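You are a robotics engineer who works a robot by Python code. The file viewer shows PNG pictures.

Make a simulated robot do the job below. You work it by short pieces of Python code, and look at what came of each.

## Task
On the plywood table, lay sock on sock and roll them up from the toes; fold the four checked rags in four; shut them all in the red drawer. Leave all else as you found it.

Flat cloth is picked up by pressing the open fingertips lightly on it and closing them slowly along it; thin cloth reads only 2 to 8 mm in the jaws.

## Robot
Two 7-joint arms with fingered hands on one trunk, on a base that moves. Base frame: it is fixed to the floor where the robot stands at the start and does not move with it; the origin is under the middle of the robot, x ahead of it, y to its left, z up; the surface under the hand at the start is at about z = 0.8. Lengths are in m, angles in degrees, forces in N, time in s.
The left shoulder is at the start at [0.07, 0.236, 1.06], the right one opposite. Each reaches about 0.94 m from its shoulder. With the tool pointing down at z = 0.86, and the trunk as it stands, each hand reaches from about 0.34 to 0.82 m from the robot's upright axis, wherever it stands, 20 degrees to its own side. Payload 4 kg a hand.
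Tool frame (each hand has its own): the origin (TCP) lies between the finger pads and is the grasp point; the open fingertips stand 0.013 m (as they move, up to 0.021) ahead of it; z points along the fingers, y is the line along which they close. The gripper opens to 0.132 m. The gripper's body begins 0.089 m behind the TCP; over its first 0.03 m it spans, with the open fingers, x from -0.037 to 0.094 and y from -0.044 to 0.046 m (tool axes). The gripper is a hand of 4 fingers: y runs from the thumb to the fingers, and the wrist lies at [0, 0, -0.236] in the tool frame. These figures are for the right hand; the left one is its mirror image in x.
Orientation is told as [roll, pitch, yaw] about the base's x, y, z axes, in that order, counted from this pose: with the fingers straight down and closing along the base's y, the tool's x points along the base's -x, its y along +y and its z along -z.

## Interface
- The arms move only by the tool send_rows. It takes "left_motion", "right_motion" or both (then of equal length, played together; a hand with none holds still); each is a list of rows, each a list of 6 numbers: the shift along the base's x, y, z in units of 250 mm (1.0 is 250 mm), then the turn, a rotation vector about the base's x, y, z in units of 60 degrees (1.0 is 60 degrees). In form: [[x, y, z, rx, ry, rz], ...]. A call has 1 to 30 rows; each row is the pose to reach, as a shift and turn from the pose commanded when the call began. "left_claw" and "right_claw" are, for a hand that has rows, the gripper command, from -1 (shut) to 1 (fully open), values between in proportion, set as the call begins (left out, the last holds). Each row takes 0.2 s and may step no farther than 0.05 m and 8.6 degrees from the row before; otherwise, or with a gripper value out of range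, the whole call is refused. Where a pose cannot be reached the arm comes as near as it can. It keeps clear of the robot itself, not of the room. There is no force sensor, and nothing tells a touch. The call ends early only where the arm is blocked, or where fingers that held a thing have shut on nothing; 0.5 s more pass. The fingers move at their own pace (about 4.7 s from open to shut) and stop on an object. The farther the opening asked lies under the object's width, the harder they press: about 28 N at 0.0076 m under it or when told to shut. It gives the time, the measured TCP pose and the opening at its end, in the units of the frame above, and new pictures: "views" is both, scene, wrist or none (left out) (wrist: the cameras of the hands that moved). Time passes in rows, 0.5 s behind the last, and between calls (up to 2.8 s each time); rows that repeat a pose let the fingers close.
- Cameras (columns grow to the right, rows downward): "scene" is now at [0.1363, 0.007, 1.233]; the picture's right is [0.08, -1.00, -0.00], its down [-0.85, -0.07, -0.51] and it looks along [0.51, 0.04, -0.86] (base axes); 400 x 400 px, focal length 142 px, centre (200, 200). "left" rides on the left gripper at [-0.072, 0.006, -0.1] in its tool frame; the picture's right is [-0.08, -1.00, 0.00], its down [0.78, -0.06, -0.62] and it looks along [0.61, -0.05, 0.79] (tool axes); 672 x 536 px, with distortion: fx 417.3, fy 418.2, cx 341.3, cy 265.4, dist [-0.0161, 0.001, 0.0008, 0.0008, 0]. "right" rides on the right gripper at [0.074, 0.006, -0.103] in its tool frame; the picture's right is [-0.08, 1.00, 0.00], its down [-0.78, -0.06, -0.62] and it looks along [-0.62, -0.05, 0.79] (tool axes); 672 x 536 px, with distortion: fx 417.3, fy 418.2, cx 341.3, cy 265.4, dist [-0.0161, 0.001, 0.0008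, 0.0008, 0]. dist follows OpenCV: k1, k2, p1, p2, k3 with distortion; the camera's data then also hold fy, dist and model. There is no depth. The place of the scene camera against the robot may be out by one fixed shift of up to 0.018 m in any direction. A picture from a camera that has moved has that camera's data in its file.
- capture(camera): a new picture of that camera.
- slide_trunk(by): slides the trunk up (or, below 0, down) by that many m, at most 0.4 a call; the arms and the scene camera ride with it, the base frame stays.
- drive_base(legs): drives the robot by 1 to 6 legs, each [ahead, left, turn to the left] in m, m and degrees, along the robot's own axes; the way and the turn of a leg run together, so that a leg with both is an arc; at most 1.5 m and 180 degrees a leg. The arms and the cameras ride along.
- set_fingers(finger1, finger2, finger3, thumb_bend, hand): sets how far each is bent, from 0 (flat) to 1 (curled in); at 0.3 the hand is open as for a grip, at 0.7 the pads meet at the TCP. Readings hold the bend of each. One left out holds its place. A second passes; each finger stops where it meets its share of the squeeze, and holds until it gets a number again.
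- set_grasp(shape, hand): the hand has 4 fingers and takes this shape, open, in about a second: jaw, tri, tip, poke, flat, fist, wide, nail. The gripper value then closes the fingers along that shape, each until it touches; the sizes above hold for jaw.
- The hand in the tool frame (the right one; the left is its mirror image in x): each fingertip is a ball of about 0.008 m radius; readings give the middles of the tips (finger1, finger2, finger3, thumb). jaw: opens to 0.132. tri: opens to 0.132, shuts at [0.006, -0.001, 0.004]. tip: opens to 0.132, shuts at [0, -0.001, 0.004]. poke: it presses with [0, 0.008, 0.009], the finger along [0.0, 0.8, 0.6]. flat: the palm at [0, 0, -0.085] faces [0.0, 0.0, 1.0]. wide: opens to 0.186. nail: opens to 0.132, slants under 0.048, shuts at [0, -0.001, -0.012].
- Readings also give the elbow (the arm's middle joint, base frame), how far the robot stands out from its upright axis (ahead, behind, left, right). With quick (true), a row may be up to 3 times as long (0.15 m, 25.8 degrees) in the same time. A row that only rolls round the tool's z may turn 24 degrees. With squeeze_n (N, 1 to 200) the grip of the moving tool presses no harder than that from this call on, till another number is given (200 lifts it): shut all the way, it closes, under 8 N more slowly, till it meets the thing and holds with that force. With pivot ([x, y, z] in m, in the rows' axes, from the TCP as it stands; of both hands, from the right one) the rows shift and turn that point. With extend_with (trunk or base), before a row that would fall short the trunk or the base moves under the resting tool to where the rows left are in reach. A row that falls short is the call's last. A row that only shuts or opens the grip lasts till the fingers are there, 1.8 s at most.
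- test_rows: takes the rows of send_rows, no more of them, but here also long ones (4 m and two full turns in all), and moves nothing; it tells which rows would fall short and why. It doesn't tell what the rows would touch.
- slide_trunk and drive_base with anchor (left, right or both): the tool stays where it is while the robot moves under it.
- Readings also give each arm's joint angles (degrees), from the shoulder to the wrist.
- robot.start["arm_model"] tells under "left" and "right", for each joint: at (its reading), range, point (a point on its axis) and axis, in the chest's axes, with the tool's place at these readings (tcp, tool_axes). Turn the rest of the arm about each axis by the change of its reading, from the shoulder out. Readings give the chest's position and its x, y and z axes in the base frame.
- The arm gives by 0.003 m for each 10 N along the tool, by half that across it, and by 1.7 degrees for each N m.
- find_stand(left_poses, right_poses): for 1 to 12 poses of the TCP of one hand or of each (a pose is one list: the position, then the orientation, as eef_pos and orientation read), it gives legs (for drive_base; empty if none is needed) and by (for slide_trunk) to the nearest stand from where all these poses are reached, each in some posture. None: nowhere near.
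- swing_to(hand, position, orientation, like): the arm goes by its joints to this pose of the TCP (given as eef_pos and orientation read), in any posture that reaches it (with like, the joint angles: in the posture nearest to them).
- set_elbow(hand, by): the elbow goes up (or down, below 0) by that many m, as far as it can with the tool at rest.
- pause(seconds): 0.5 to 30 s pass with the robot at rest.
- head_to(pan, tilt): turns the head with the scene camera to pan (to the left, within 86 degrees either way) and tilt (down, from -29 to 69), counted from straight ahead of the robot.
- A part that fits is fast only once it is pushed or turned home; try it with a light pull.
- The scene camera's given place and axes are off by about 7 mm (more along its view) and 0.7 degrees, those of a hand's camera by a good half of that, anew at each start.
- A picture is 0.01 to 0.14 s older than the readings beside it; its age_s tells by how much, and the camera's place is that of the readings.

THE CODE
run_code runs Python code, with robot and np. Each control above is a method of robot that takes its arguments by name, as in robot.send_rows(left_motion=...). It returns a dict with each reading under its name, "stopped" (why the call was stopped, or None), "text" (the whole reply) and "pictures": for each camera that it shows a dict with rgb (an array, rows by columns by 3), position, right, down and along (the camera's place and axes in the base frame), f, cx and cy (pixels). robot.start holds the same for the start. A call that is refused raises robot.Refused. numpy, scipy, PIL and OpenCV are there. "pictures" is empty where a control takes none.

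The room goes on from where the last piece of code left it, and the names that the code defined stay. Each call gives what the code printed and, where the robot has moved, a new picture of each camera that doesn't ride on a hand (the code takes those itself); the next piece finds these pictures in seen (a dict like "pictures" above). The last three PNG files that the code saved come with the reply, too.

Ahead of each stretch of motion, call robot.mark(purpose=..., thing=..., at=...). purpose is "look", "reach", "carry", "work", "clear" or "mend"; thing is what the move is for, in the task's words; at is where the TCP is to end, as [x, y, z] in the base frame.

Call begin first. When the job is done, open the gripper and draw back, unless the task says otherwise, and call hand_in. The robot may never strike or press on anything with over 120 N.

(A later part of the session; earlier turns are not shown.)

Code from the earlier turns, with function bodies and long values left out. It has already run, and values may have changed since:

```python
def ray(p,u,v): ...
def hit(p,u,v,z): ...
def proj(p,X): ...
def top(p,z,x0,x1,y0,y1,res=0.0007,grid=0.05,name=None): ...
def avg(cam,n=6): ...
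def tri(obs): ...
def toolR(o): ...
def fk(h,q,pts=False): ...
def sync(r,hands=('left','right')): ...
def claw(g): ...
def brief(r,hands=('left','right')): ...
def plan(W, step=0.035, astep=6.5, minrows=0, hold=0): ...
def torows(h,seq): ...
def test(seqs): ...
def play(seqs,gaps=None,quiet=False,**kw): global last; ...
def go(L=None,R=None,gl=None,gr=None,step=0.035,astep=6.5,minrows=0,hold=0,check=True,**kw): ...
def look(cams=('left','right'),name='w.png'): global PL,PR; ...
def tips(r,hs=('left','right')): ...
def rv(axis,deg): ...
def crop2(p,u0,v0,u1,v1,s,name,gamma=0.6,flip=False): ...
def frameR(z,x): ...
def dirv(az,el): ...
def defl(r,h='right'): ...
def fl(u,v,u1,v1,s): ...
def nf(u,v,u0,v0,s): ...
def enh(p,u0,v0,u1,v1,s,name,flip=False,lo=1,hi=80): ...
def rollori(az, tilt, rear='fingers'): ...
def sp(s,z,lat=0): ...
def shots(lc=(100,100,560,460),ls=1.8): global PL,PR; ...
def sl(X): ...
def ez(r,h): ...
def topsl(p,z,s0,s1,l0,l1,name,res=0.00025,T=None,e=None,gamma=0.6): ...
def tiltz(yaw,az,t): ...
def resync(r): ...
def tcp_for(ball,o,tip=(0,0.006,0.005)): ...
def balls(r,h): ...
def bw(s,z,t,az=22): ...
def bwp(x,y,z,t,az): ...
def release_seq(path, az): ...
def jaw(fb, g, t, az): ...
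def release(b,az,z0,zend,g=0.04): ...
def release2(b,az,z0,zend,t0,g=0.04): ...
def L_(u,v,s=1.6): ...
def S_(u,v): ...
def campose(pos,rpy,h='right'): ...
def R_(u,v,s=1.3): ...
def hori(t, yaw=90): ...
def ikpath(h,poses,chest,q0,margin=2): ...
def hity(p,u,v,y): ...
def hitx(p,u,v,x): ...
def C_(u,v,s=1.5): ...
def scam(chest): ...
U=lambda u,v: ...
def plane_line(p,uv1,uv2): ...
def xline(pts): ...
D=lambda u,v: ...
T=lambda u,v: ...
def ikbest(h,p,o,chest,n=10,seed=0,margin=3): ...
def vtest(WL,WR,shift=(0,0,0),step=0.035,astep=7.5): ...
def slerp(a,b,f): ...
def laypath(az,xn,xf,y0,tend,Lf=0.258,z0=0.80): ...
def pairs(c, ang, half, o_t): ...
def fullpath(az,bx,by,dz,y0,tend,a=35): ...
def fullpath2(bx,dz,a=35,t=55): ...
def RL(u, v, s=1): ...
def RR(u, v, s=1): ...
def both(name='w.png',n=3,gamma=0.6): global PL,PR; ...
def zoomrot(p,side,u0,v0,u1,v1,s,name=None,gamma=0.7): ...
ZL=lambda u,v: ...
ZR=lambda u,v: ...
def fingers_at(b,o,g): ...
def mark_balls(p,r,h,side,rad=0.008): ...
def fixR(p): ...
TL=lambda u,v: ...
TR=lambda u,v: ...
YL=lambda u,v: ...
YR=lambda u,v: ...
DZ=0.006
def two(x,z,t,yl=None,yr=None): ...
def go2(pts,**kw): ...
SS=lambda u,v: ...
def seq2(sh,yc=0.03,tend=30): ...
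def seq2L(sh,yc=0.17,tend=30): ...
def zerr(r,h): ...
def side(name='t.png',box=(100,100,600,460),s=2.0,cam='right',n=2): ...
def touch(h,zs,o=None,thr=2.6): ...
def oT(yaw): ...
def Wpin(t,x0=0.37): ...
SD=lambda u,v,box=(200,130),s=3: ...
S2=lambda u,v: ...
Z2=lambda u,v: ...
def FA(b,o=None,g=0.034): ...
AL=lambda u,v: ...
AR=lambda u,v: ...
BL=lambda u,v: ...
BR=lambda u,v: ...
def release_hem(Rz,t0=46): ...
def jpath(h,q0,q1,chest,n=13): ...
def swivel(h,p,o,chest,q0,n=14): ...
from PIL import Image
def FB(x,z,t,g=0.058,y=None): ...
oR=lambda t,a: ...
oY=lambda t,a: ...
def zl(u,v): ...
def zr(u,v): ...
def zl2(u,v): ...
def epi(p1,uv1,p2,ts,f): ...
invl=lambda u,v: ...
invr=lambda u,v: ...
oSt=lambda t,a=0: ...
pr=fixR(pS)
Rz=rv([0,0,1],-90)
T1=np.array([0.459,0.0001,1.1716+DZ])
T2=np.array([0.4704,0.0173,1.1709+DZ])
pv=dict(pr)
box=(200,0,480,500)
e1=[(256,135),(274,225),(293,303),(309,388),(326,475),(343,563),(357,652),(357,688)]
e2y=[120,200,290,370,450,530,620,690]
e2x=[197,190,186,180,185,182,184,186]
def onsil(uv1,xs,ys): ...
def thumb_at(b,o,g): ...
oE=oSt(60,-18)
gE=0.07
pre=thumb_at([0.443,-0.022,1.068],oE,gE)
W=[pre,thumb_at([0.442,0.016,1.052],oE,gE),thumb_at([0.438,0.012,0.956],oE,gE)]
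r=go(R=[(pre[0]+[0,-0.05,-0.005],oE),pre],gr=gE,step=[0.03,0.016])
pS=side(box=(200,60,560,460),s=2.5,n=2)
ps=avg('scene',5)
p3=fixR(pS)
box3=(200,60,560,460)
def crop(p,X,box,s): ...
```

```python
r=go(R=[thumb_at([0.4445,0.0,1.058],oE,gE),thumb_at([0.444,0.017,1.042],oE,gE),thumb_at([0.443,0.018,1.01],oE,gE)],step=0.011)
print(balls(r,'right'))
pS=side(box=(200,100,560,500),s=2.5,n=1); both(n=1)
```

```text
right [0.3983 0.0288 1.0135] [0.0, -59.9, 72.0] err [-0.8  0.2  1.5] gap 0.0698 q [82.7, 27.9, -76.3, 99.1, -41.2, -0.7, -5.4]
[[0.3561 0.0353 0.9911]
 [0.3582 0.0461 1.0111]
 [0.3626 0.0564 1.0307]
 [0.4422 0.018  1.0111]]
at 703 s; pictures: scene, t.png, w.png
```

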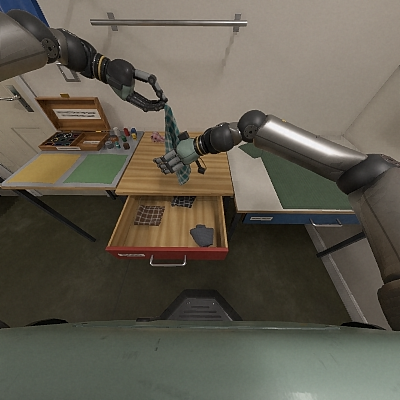

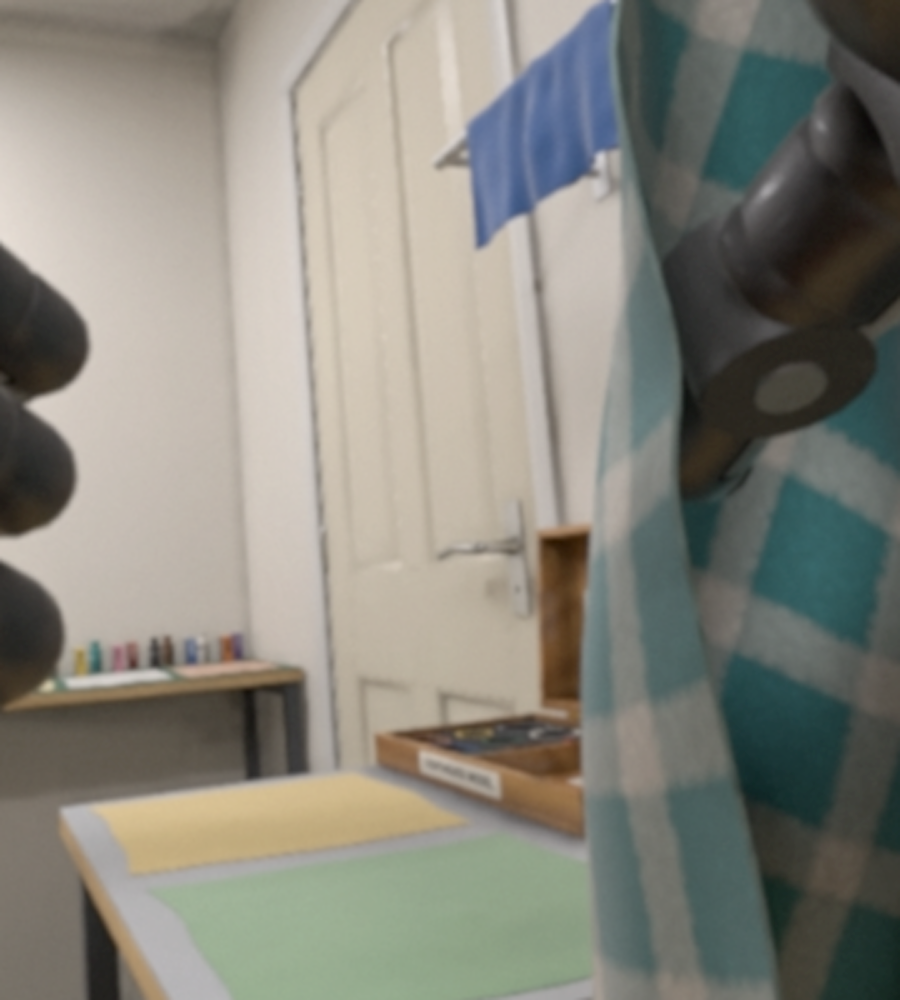

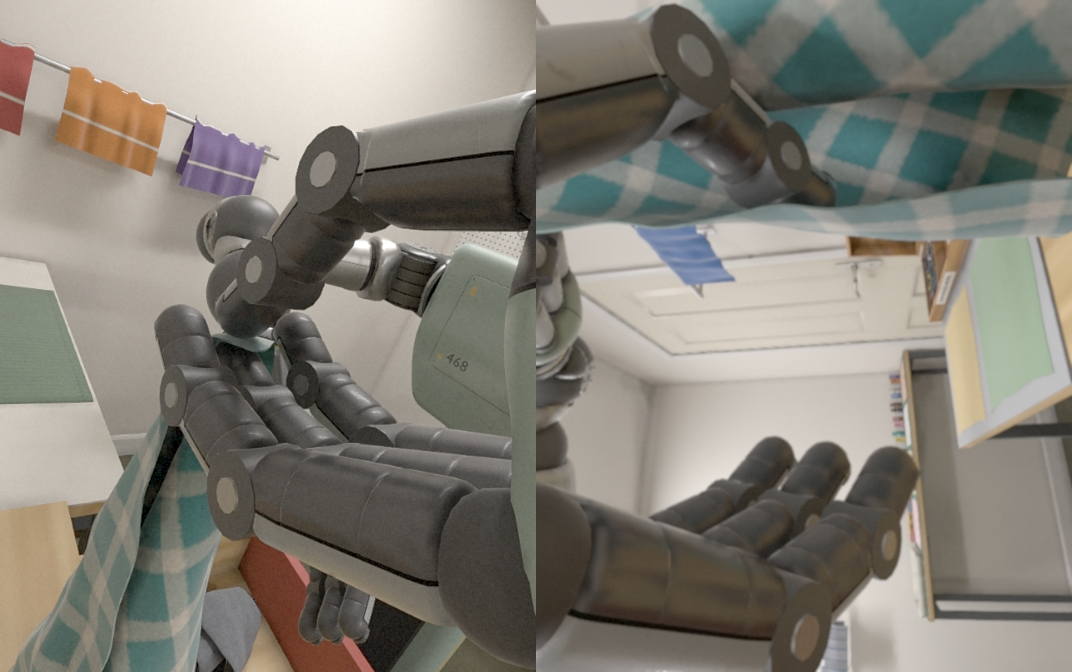

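```python
zs=np.linspace(1.01,0.957,8)[1:]; gs=[0.067,0.061,0.056,0.05,0.045,0.04,0.04]
seq={'right':[thumb_at([0.443-0.005*(i+1)/7,0.018-0.005*(i+1)/7,z],oE,g) for i,(z,g) in enumerate(zip(zs,gs))]}
r=play(seq,{'right':0.04})
print(balls(r,'right'))
pS=side(box=(200,120,560,520),s=2.5,n=1); both(n=1)
ps=avg('scene',3); Image.fromarray(ps['rgb'][105:205,145:235]).resize((810,900),Image.LANCZOS).save('s.png')
```

```text
right [0.4077 0.0195 0.9598] [-0.1, -60.0, 72.1] err [-0.7  0.5  0.8] gap 0.0397 q [78.0, 28.8, -79.6, 96.8, -36.1, -0.4, -11.5]
[[0.3804 0.0211 0.937 ]
 [0.3833 0.0324 0.957 ]
 [0.3852 0.0436 0.9775]
 [0.4366 0.0132 0.9572]]
at 705 s; pictures: scene, t.png, w.png, s.png
```

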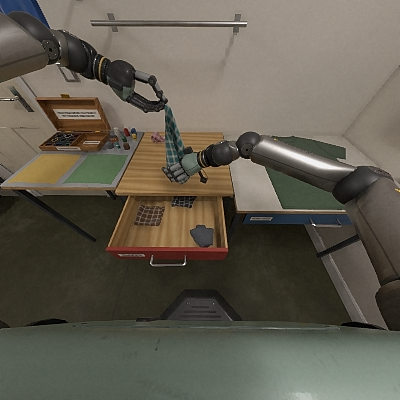

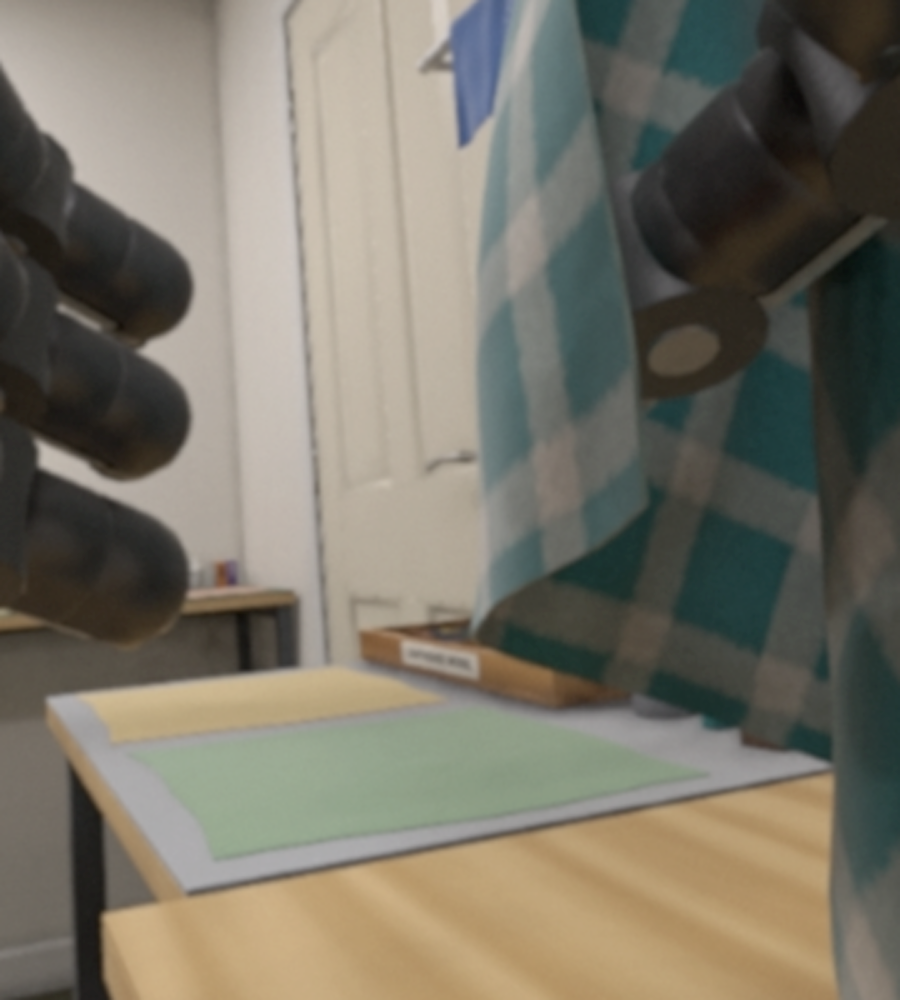

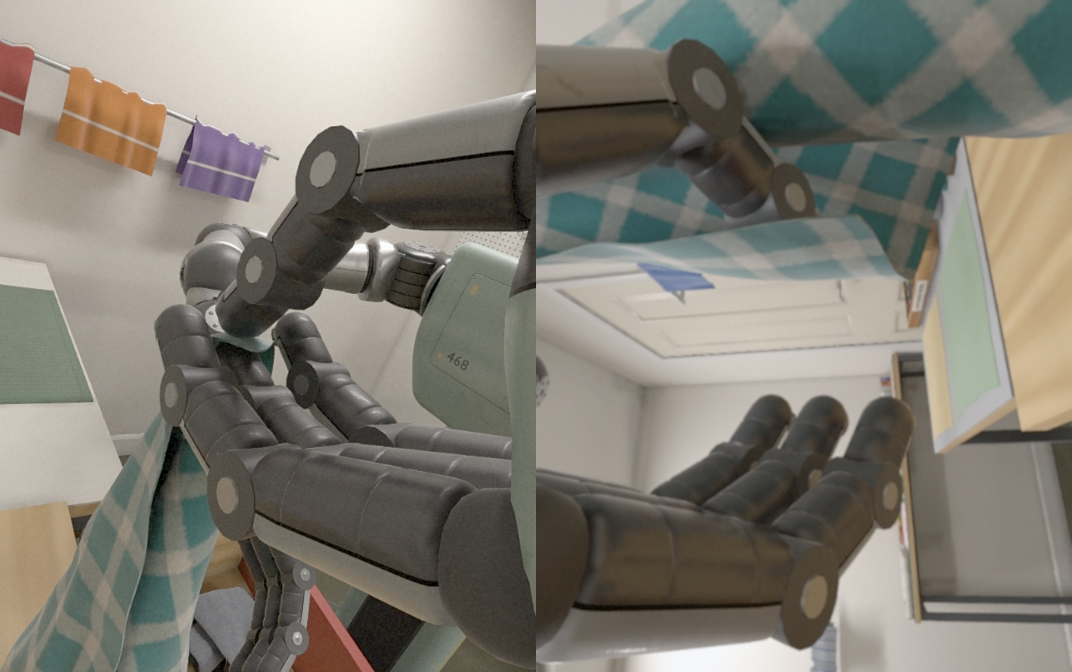

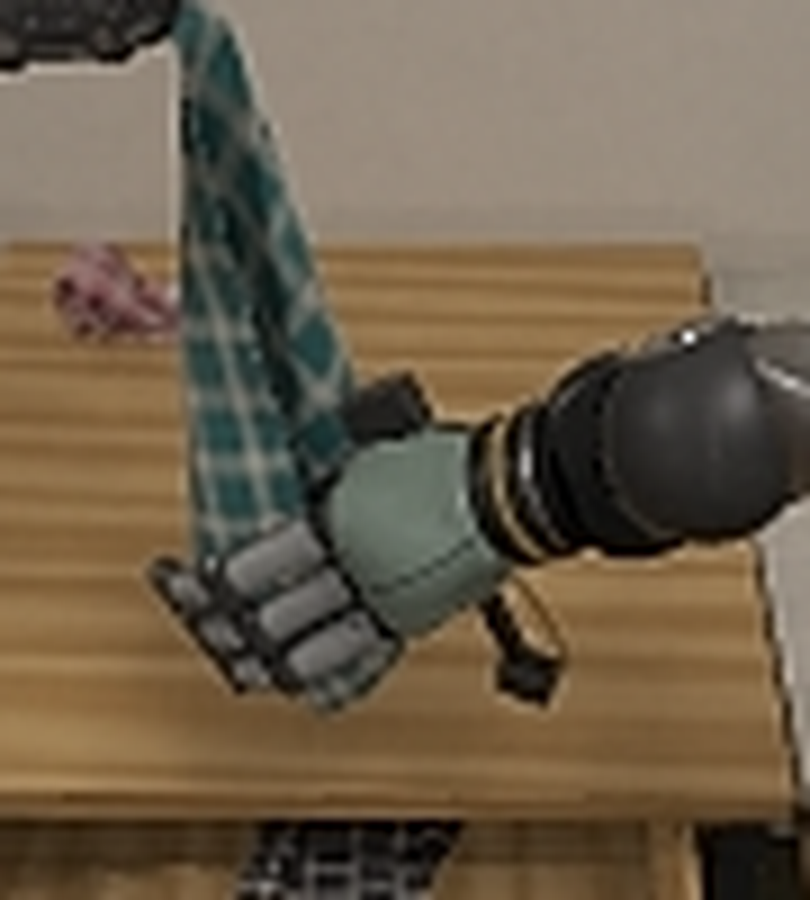

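```python
p4=fixR(pS); box4=(200,120,560,520)
tb=balls(r,'right')[3]; print(crop(p4,tb,box4,2.5),crop(p4,tb+0.009*np.array([-0.95,0.31,0]),box4,2.5), crop(p4,balls(r,'right')[1],box4,2.5))
for x_ in (0.426,0.43,0.434):
    print(x_,hitx(p4,*SD(648,505,box4,2.5),x_).round(4),hitx(p4,*SD(556,480,box4,2.5),x_).round(4),hitx(p4,*SD(527,245,box4,2.5),x_).round(4))
```

```text
[572. 383.] [502. 388.] [125. 414.]
0.426 [ 0.426  -0.013   0.9416] [0.426  0.0028 0.945 ] [0.426  0.0042 0.9725]
0.43 [ 0.43   -0.0077  0.9416] [0.43   0.009  0.9452] [0.43   0.0104 0.9743]
0.434 [ 0.434  -0.0025  0.9415] [0.434  0.0152 0.9453] [0.434  0.0167 0.9762]
at 705 s; pictures: none, as the robot has not moved
```

```python
gs=[0.037,0.032,0.026,0.021,0.015,0.010,0.005,0.001,0.0,0.0]
seq={'right':[thumb_at([0.437,0.012-0.003*min(1,(i+1)/4),0.956],oE,g) for i,g in enumerate(gs)]}
r=play(seq,{'right':0.0},squeeze_n=8)
print(balls(r,'right'),r['right_bend'])
pS=side(box=(200,120,560,520),s=2.5,n=1); both(n=1)
```

```text
right [0.4252 0.009  0.9589] [0.0, -60.0, 72.0] err [-1.2  0.2  0.9] gap 0.0 q [78.3, 28.9, -79.5, 93.6, -36.4, 2.4, -13.1]
[[0.4202 0.0039 0.9358]
 [0.4215 0.0164 0.9555]
 [0.4295 0.0251 0.9765]
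 [0.4375 0.0095 0.9564]] [0.72, 0.7, 0.73, 0.7]
at 708 s; pictures: scene, t.png, w.png
```

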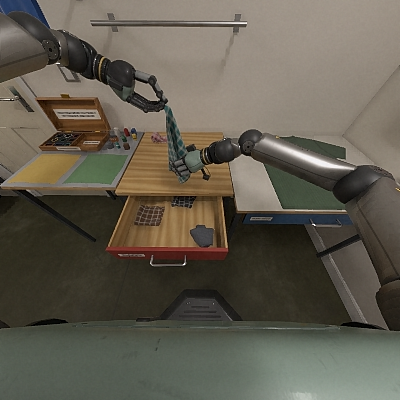

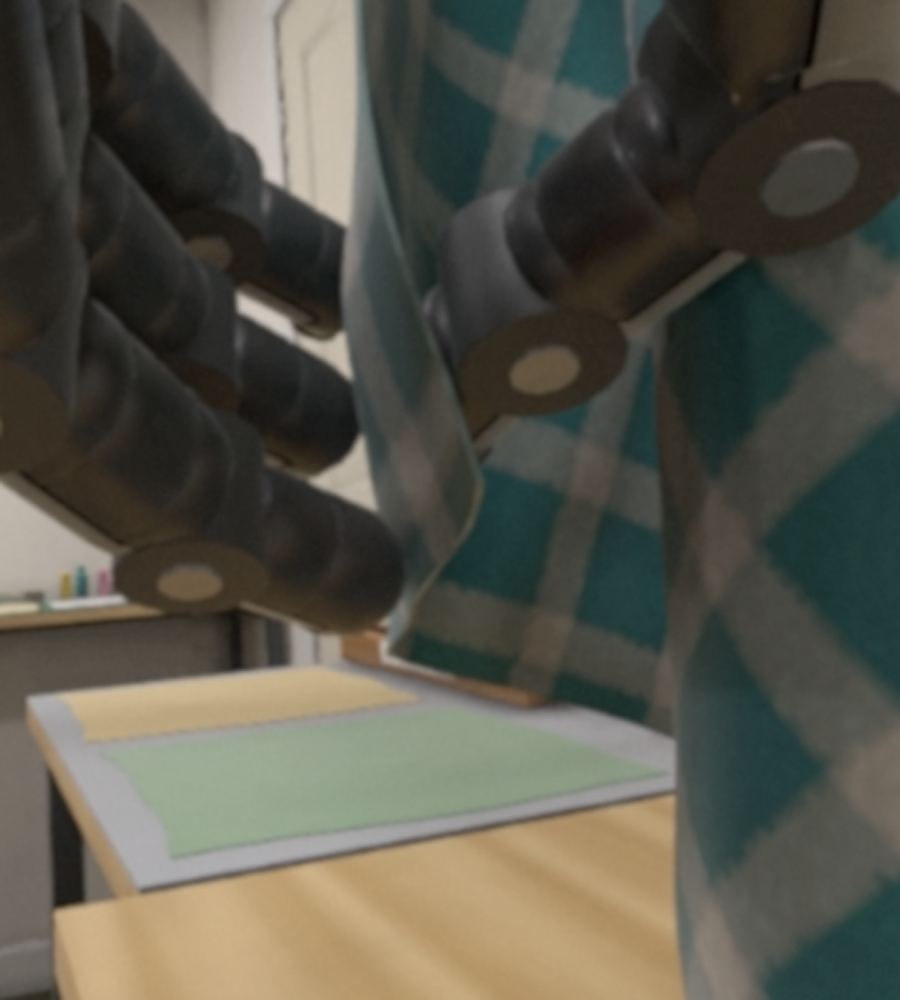

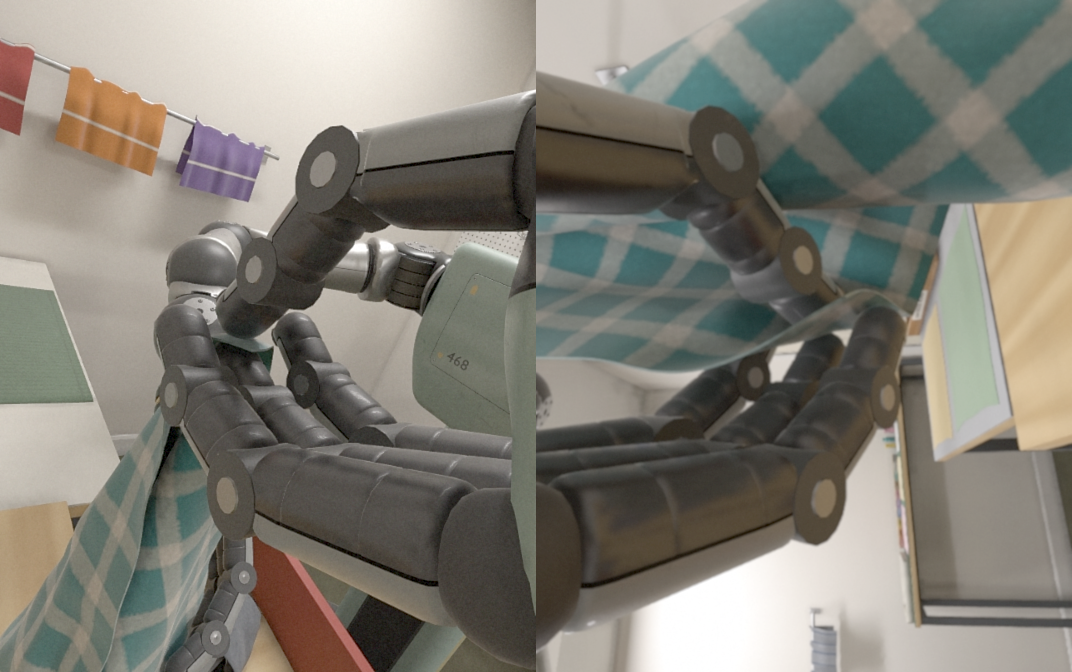

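```python
yL,yR=0.0,-0.19
WL=[([0.468,0.015,1.168],oY(62,-66)),([0.455,0.01,1.16],oY(63,-40)),([0.44,0.004,1.145],oY(65,-17)),([0.425,yL,1.13],hori(68))]
WR=[([0.415,-0.06,0.975],slerp(oE,hori(68),0.22)),([0.415,-0.125,1.025],slerp(oE,hori(68),0.5)),([0.42,-0.175,1.085],slerp(oE,hori(68),0.78)),([0.425,yR,1.13+DZ],hori(68))]
s=plan({'left':WL,'right':WR},0.02,6)
print([round(float(np.linalg.norm(a[0]-b[0]+[0,0,DZ])),3) for a,b in zip(s['left'],s['right'])]); print(test(s))
robot.mark(purpose='work',thing='teal checked rag',at=[0.425,yR,1.136])
r=play(s); print(r['left_elbow'],r['right_elbow'])
```

```text
[0.223, 0.222, 0.221, 0.219, 0.217, 0.213, 0.207, 0.202, 0.198, 0.196, 0.194, 0.193, 0.191, 0.19, 0.19, 0.19]
every row is in reach
left [4.2400e-01 1.0000e-04 1.1316e+00] [-67.9, -0.2, 89.9] err [-1.   0.1  1.6] gap 0.0 q [135.5, 25.4, -114.3, 125.9, -74.9, -36.2, 10.5]
right [ 0.4241 -0.1907  1.1377] [-68.2, 0.0, 89.9] err [-0.9 -0.7  1.7] gap 0.0 q [128.8, 24.2, -105.6, 122.8, -80.5, -37.7, 8.5]
[0.112, 0.254, 1.3802] [0.124, -0.456, 1.3561]
at 716 s; pictures: scene
```

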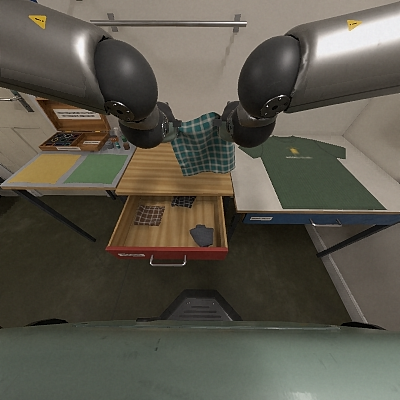

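```python
both(n=2)
ps=avg('scene',5); Image.fromarray(ps['rgb'][75:205,135:265]).resize((910,910),Image.LANCZOS).save('s.png')
```

```text
at 718 s; pictures: w.png, s.png
```

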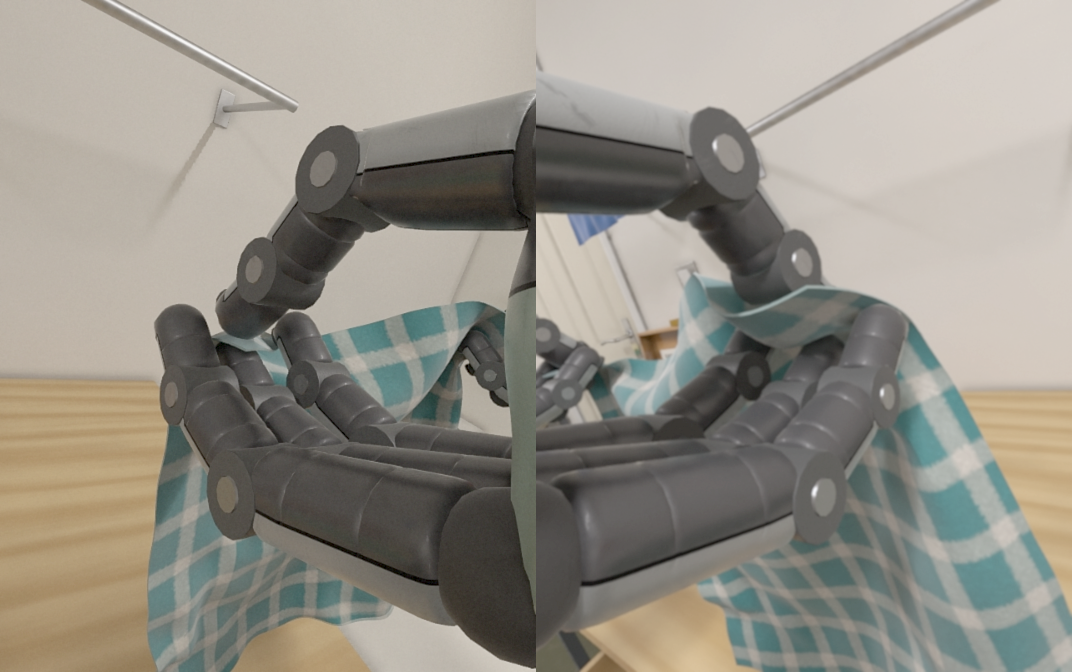

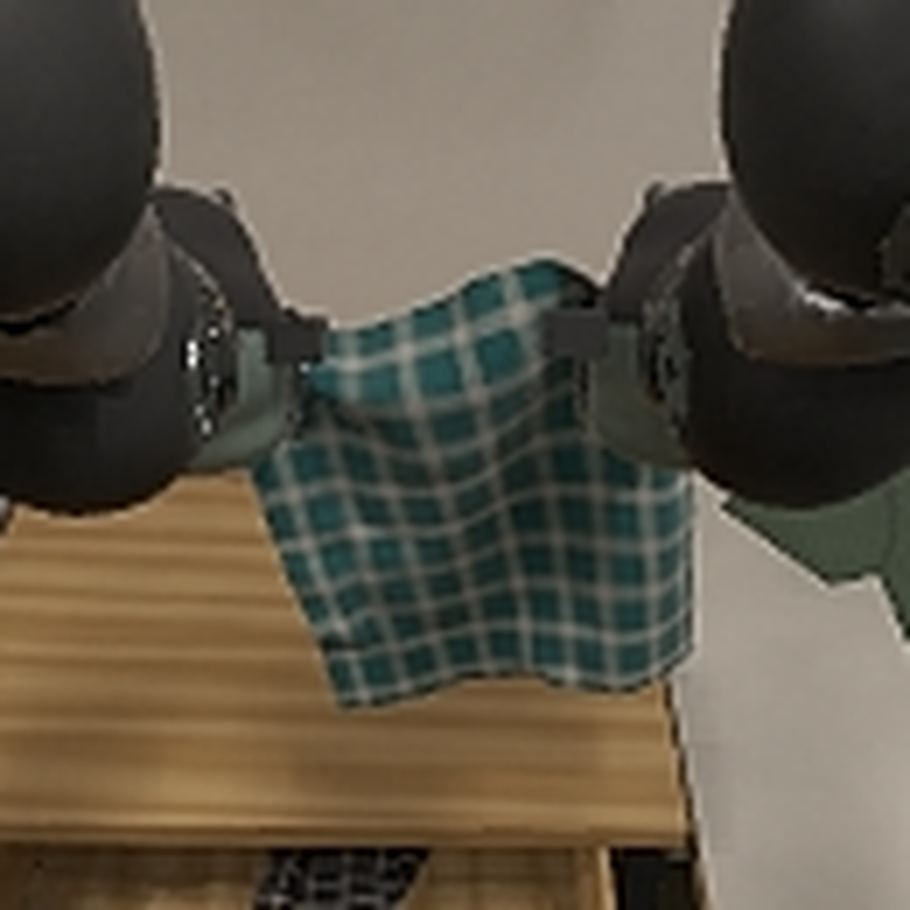

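```python
for x_ in (0.43,0.45,0.47): print(hitx(ps,135+338/7-.43,75+708/7-.43,x_).round(3),hitx(ps,135+510/7-.43,75+675/7-.43,x_).round(3),hitx(ps,135+693/7-.43,75+655/7-.43,x_).round(3))
yL,yR=0.012,-0.205
robot.mark(purpose='carry',thing='teal checked rag',at=[0.575,yL,0.908])
r=go2([(0.40,1.11,64),(0.381,1.06,58),(0.38,1.014,58)],step=0.018)
print(r['left_elbow'],r['right_elbow'])
```

```text
[ 0.43  -0.031  0.896] [ 0.43  -0.143  0.922] [ 0.43  -0.256  0.937]
[ 0.45  -0.028  0.878] [ 0.45  -0.144  0.905] [ 0.45  -0.262  0.92 ]
[ 0.47  -0.026  0.859] [ 0.47  -0.146  0.888] [ 0.47  -0.269  0.904]
left [0.38   0.0117 1.0149] [-58.2, -0.1, 89.8] err [ 0.  -0.3  0.9] gap 0.0 q [130.7, 21.7, -122.6, 133.2, -72.2, -38.2, 20.8]
right [ 0.3792 -0.2046  1.0212] [-58.0, 0.0, 89.9] err [-0.8  0.4  1.2] gap 0.0 q [130.2, 19.3, -120.1, 131.1, -72.2, -36.5, 19.9]
[0.1369, 0.234, 1.3611] [0.13, -0.4299, 1.3621]
at 721 s; pictures: scene
```

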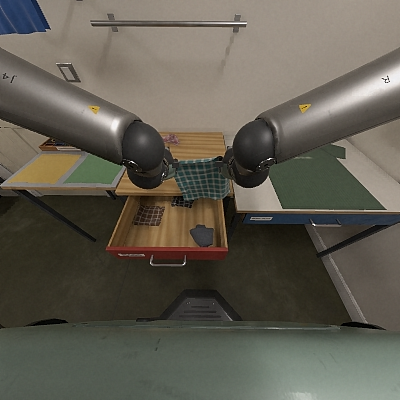

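```python
both(n=2)
ps=avg('scene',5); Image.fromarray(ps['rgb'][100:230,135:265]).resize((910,910),Image.LANCZOS).save('s.png')
```

```text
at 724 s; pictures: w.png, s.png
```

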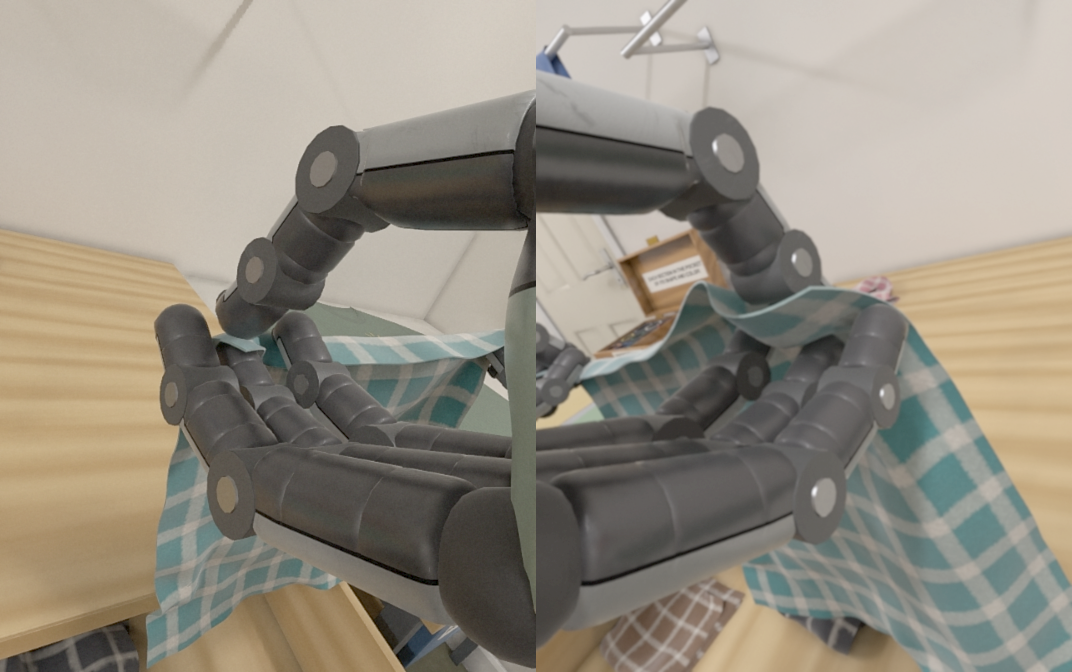

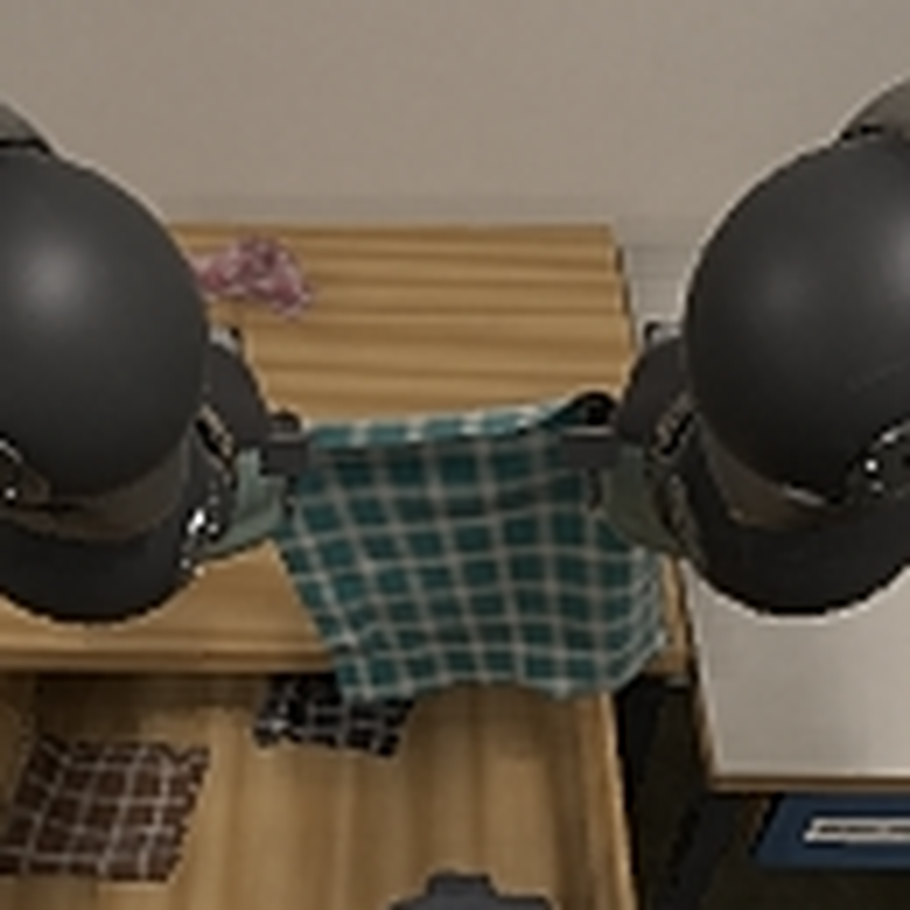

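```python
PL=avg('left',4);PR=avg('right',4); ps=avg('scene',12)
zoomrot(PL,'L',130,500,430,672,3.5,'a.png'); zoomrot(PR,'R',180,440,536,672,3,'b.png')
Image.fromarray(ps['rgb'][165:215,200:250]).resize((900,900),Image.LANCZOS).save('s.png')
for x_ in (0.39,0.41,0.43,0.45): print(hitx(ps,135+348/7-.43,100+702/7-.43,x_).round(3),hitx(ps,135+480/7-.43,100+680/7-.43,x_).round(3),hitx(ps,135+600/7-.43,100+692/7-.43,x_).round(3),hitx(ps,135+668/7-.43,100+640/7-.43,x_).round(3))
print(hit(ps,135+688/7-.43,100+660/7-.43,0.80))
```

```text
[ 0.39  -0.029  0.768] [ 0.39  -0.125  0.792] [ 0.39  -0.212  0.776] [ 0.39  -0.252  0.833]
[ 0.41  -0.025  0.743] [ 0.41  -0.126  0.767] [ 0.41  -0.217  0.751] [ 0.41  -0.259  0.81 ]
[ 0.43  -0.022  0.717] [ 0.43  -0.127  0.743] [ 0.43  -0.222  0.726] [ 0.43  -0.266  0.787]
[ 0.45  -0.019  0.691] [ 0.45  -0.128  0.718] [ 0.45  -0.227  0.701] [ 0.45  -0.272  0.764]
[ 0.39951269 -0.27342758  0.8       ]
at 727 s; pictures: a.png, b.png, s.png
```

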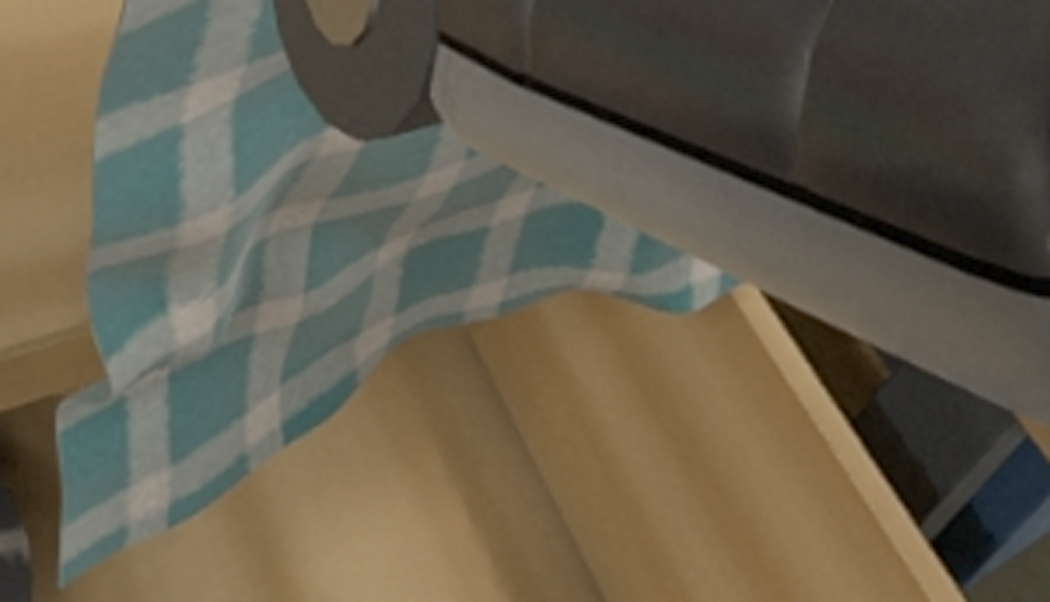

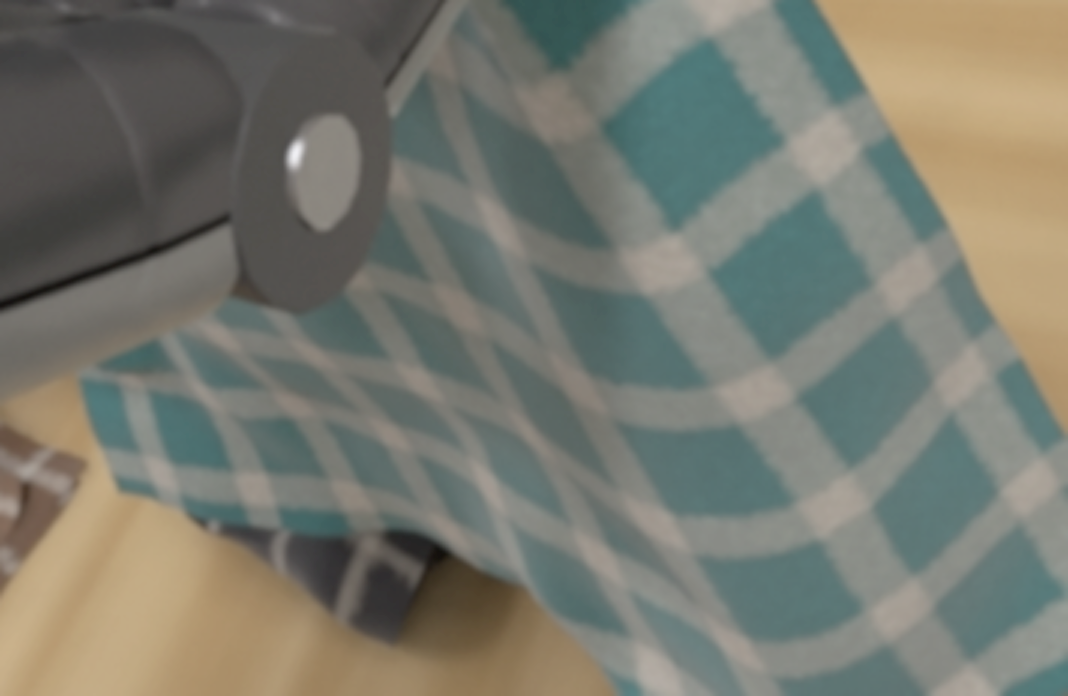

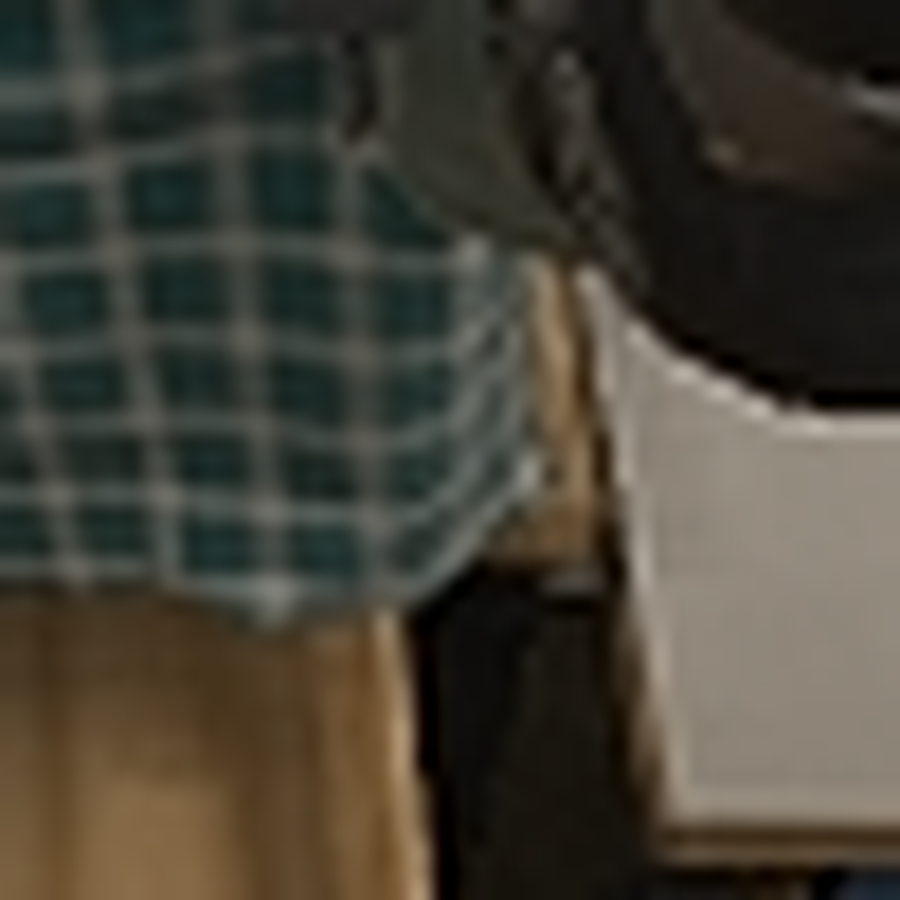

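```python
robot.mark(purpose='mend',thing='teal checked rag',at=[0.345,0.035,1.012])
r=robot.set_fingers(finger1=0.66,finger2=0.74,finger3=0.66,thumb_bend=0.74,hand='right'); print(r['right_bend'])
yL,yR=0.036,-0.182
r=go(L=[([0.345,yL,1.018],hori(56))],R=[([0.345,yR,1.014],hori(56))],step=0.012)
```

```text
[0.7, 0.67, 0.73, 0.73]
left [0.3444 0.0358 1.0192] [-56.0, 0.1, 90.0] err [-0.6 -0.2  1.2] gap 0.0 q [134.3, 25.6, -122.0, 140.9, -74.4, -34.9, 24.1]
right [ 0.344  -0.181   1.0149] [-56.3, -0.1, 89.9] err [-1.   1.   0.9] gap 0.015 q [134.3, 11.1, -120.2, 134.8, -73.8, -31.6, 31.8]
at 730 s; pictures: scene
```

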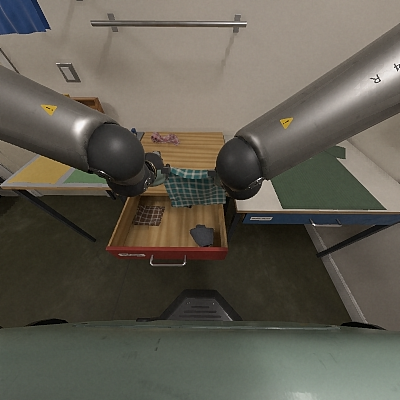

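```python
both(n=2)
ps=avg('scene',8); Image.fromarray(ps['rgb'][110:240,130:260]).resize((910,910),Image.LANCZOS).save('s.png')
```

```text
at 734 s; pictures: w.png, s.png
```

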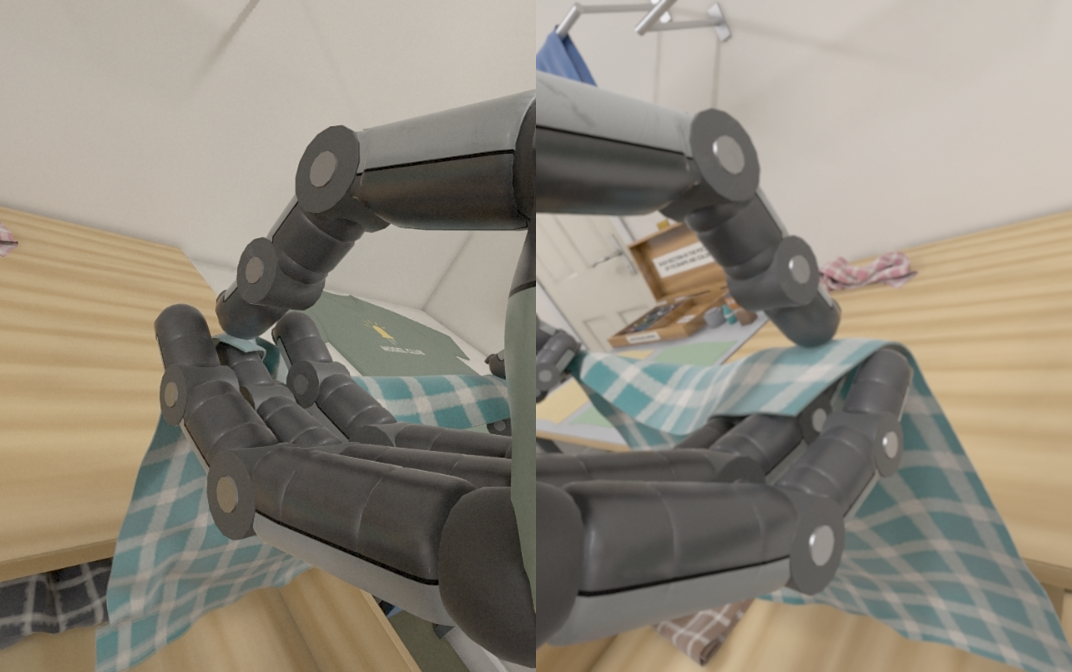

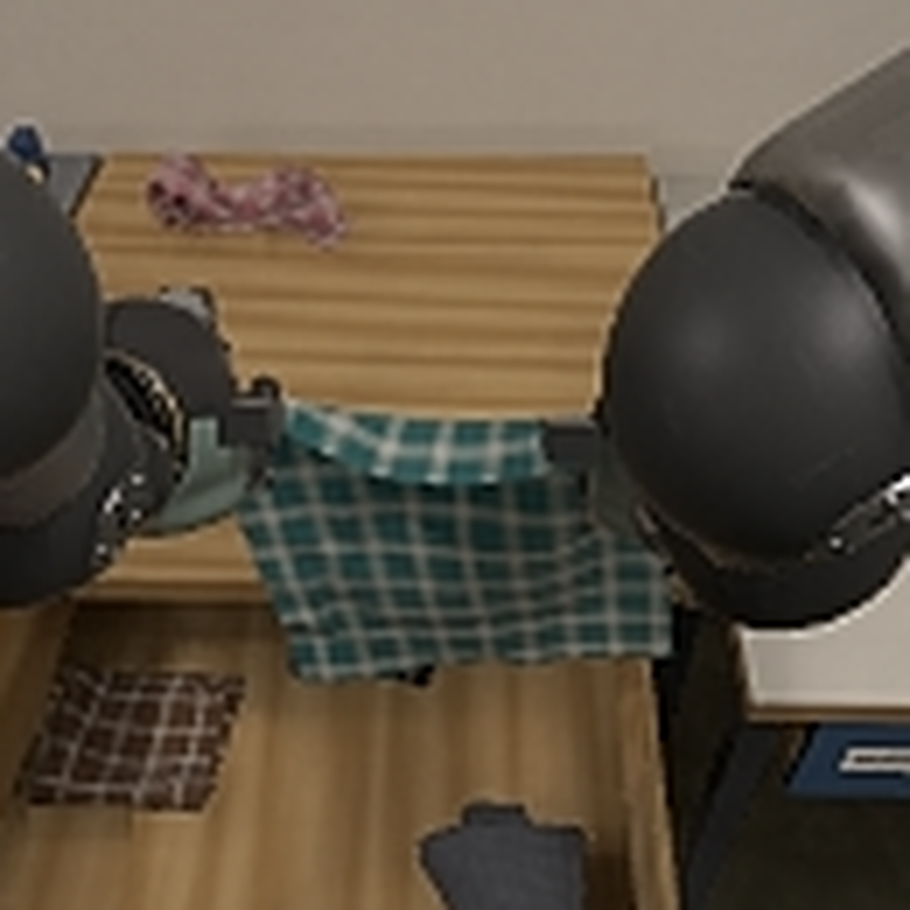

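```python
S=lambda u,v:(130+u/7-.43,110+v/7-.43)
for x_ in (0.35,0.37,0.39): print(hitx(ps,*S(303,681),x_).round(3),hitx(ps,*S(470,660),x_).round(3),hitx(ps,*S(669,655),x_).round(3))
pr=fixR(PR)
print('BL',tri([(ps,*S(303,681)),(PL,*RL(97,672))]))
print('BR',tri([(ps,*S(669,655)),(pr,*RR(536,672))]))
for x_ in (0.36,0.38): print('L edge',[hitx(PL,*RL(*a),x_).round(3) for a in [(165,415),(130,500),(110,600),(97,671)]],'R edge',[hitx(pr,*RR(*a),x_).round(3) for a in [(380,365),(440,480),(490,570),(535,650)]])
```

```text
[0.35  0.026 0.764] [ 0.35  -0.092  0.787] [ 0.35 -0.23  0.79]
[0.37  0.033 0.736] [ 0.37  -0.092  0.759] [ 0.37  -0.236  0.762]
[0.39  0.039 0.707] [ 0.39  -0.091  0.732] [ 0.39  -0.242  0.735]
BL (array([0.3537, 0.0239, 0.7657]), [array([ 0.5, -0.8]), array([-10.1,  -4. ])])
BR (array([ 0.3667, -0.2281,  0.7778]), [array([-1.1, -1.3]), array([ 19.2, -12. ])])
L edge [array([0.36 , 0.042, 0.971]), array([0.36 , 0.042, 0.925]), array([0.36 , 0.031, 0.845]), array([0.36 , 0.019, 0.761])] R edge [array([ 0.36 , -0.204,  0.99 ]), array([ 0.36 , -0.211,  0.937]), array([ 0.36 , -0.219,  0.887]), array([ 0.36 , -0.229,  0.832])]
L edge [array([0.38 , 0.029, 0.951]), array([0.38 , 0.029, 0.896]), array([0.38 , 0.016, 0.801]), array([0.38 , 0.002, 0.7  ])] R edge [array([ 0.38 , -0.193,  0.976]), array([ 0.38 , -0.202,  0.913]), array([ 0.38 , -0.212,  0.853]), array([ 0.38 , -0.223,  0.788])]
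at 734 s; pictures: none, as the robot has not moved
```

```python
def go3(pts,**kw):
    WL=[([x+dx,yL,z+dz],hori(t)) for x,z,t,dx,dz in pts]; WR=[([x,yR,z+DZ],hori(t)) for x,z,t,dx,dz in pts]
    return go(L=WL,R=WR,**kw)
robot.mark(purpose='work',thing='teal checked rag',at=[0.575,yL,0.92])
r=go3([(0.39,1.002,56,0,0.018),(0.46,0.982,56,0.004,0.018),(0.53,0.94,55,0.011,0.015),(0.575,0.908,55,0.011,0.015)],step=0.018)
both(n=2)
ps=avg('scene',8); Image.fromarray(ps['rgb'][110:240,130:260]).resize((910,910),Image.LANCZOS).save('s.png')
top(ps,0.80,0.36,0.66,-0.3,0.12,res=0.0005,grid=0.05,name='a.png')
```

```text
left [0.585  0.0361 0.9241] [-55.2, -0.2, 89.9] err [-1.   0.1  1.1] gap 0.0 q [109.1, 25.1, -125.7, 90.7, -38.1, -33.5, -28.9]
right [ 0.5737 -0.1816  0.9147] [-54.9, 0.0, 90.2] err [-1.3  0.4  0.7] gap 0.015 q [108.1, 14.4, -125.4, 87.1, -41.5, -33.3, -21.6]
at 738 s; pictures: scene, w.png, s.png, a.png
```

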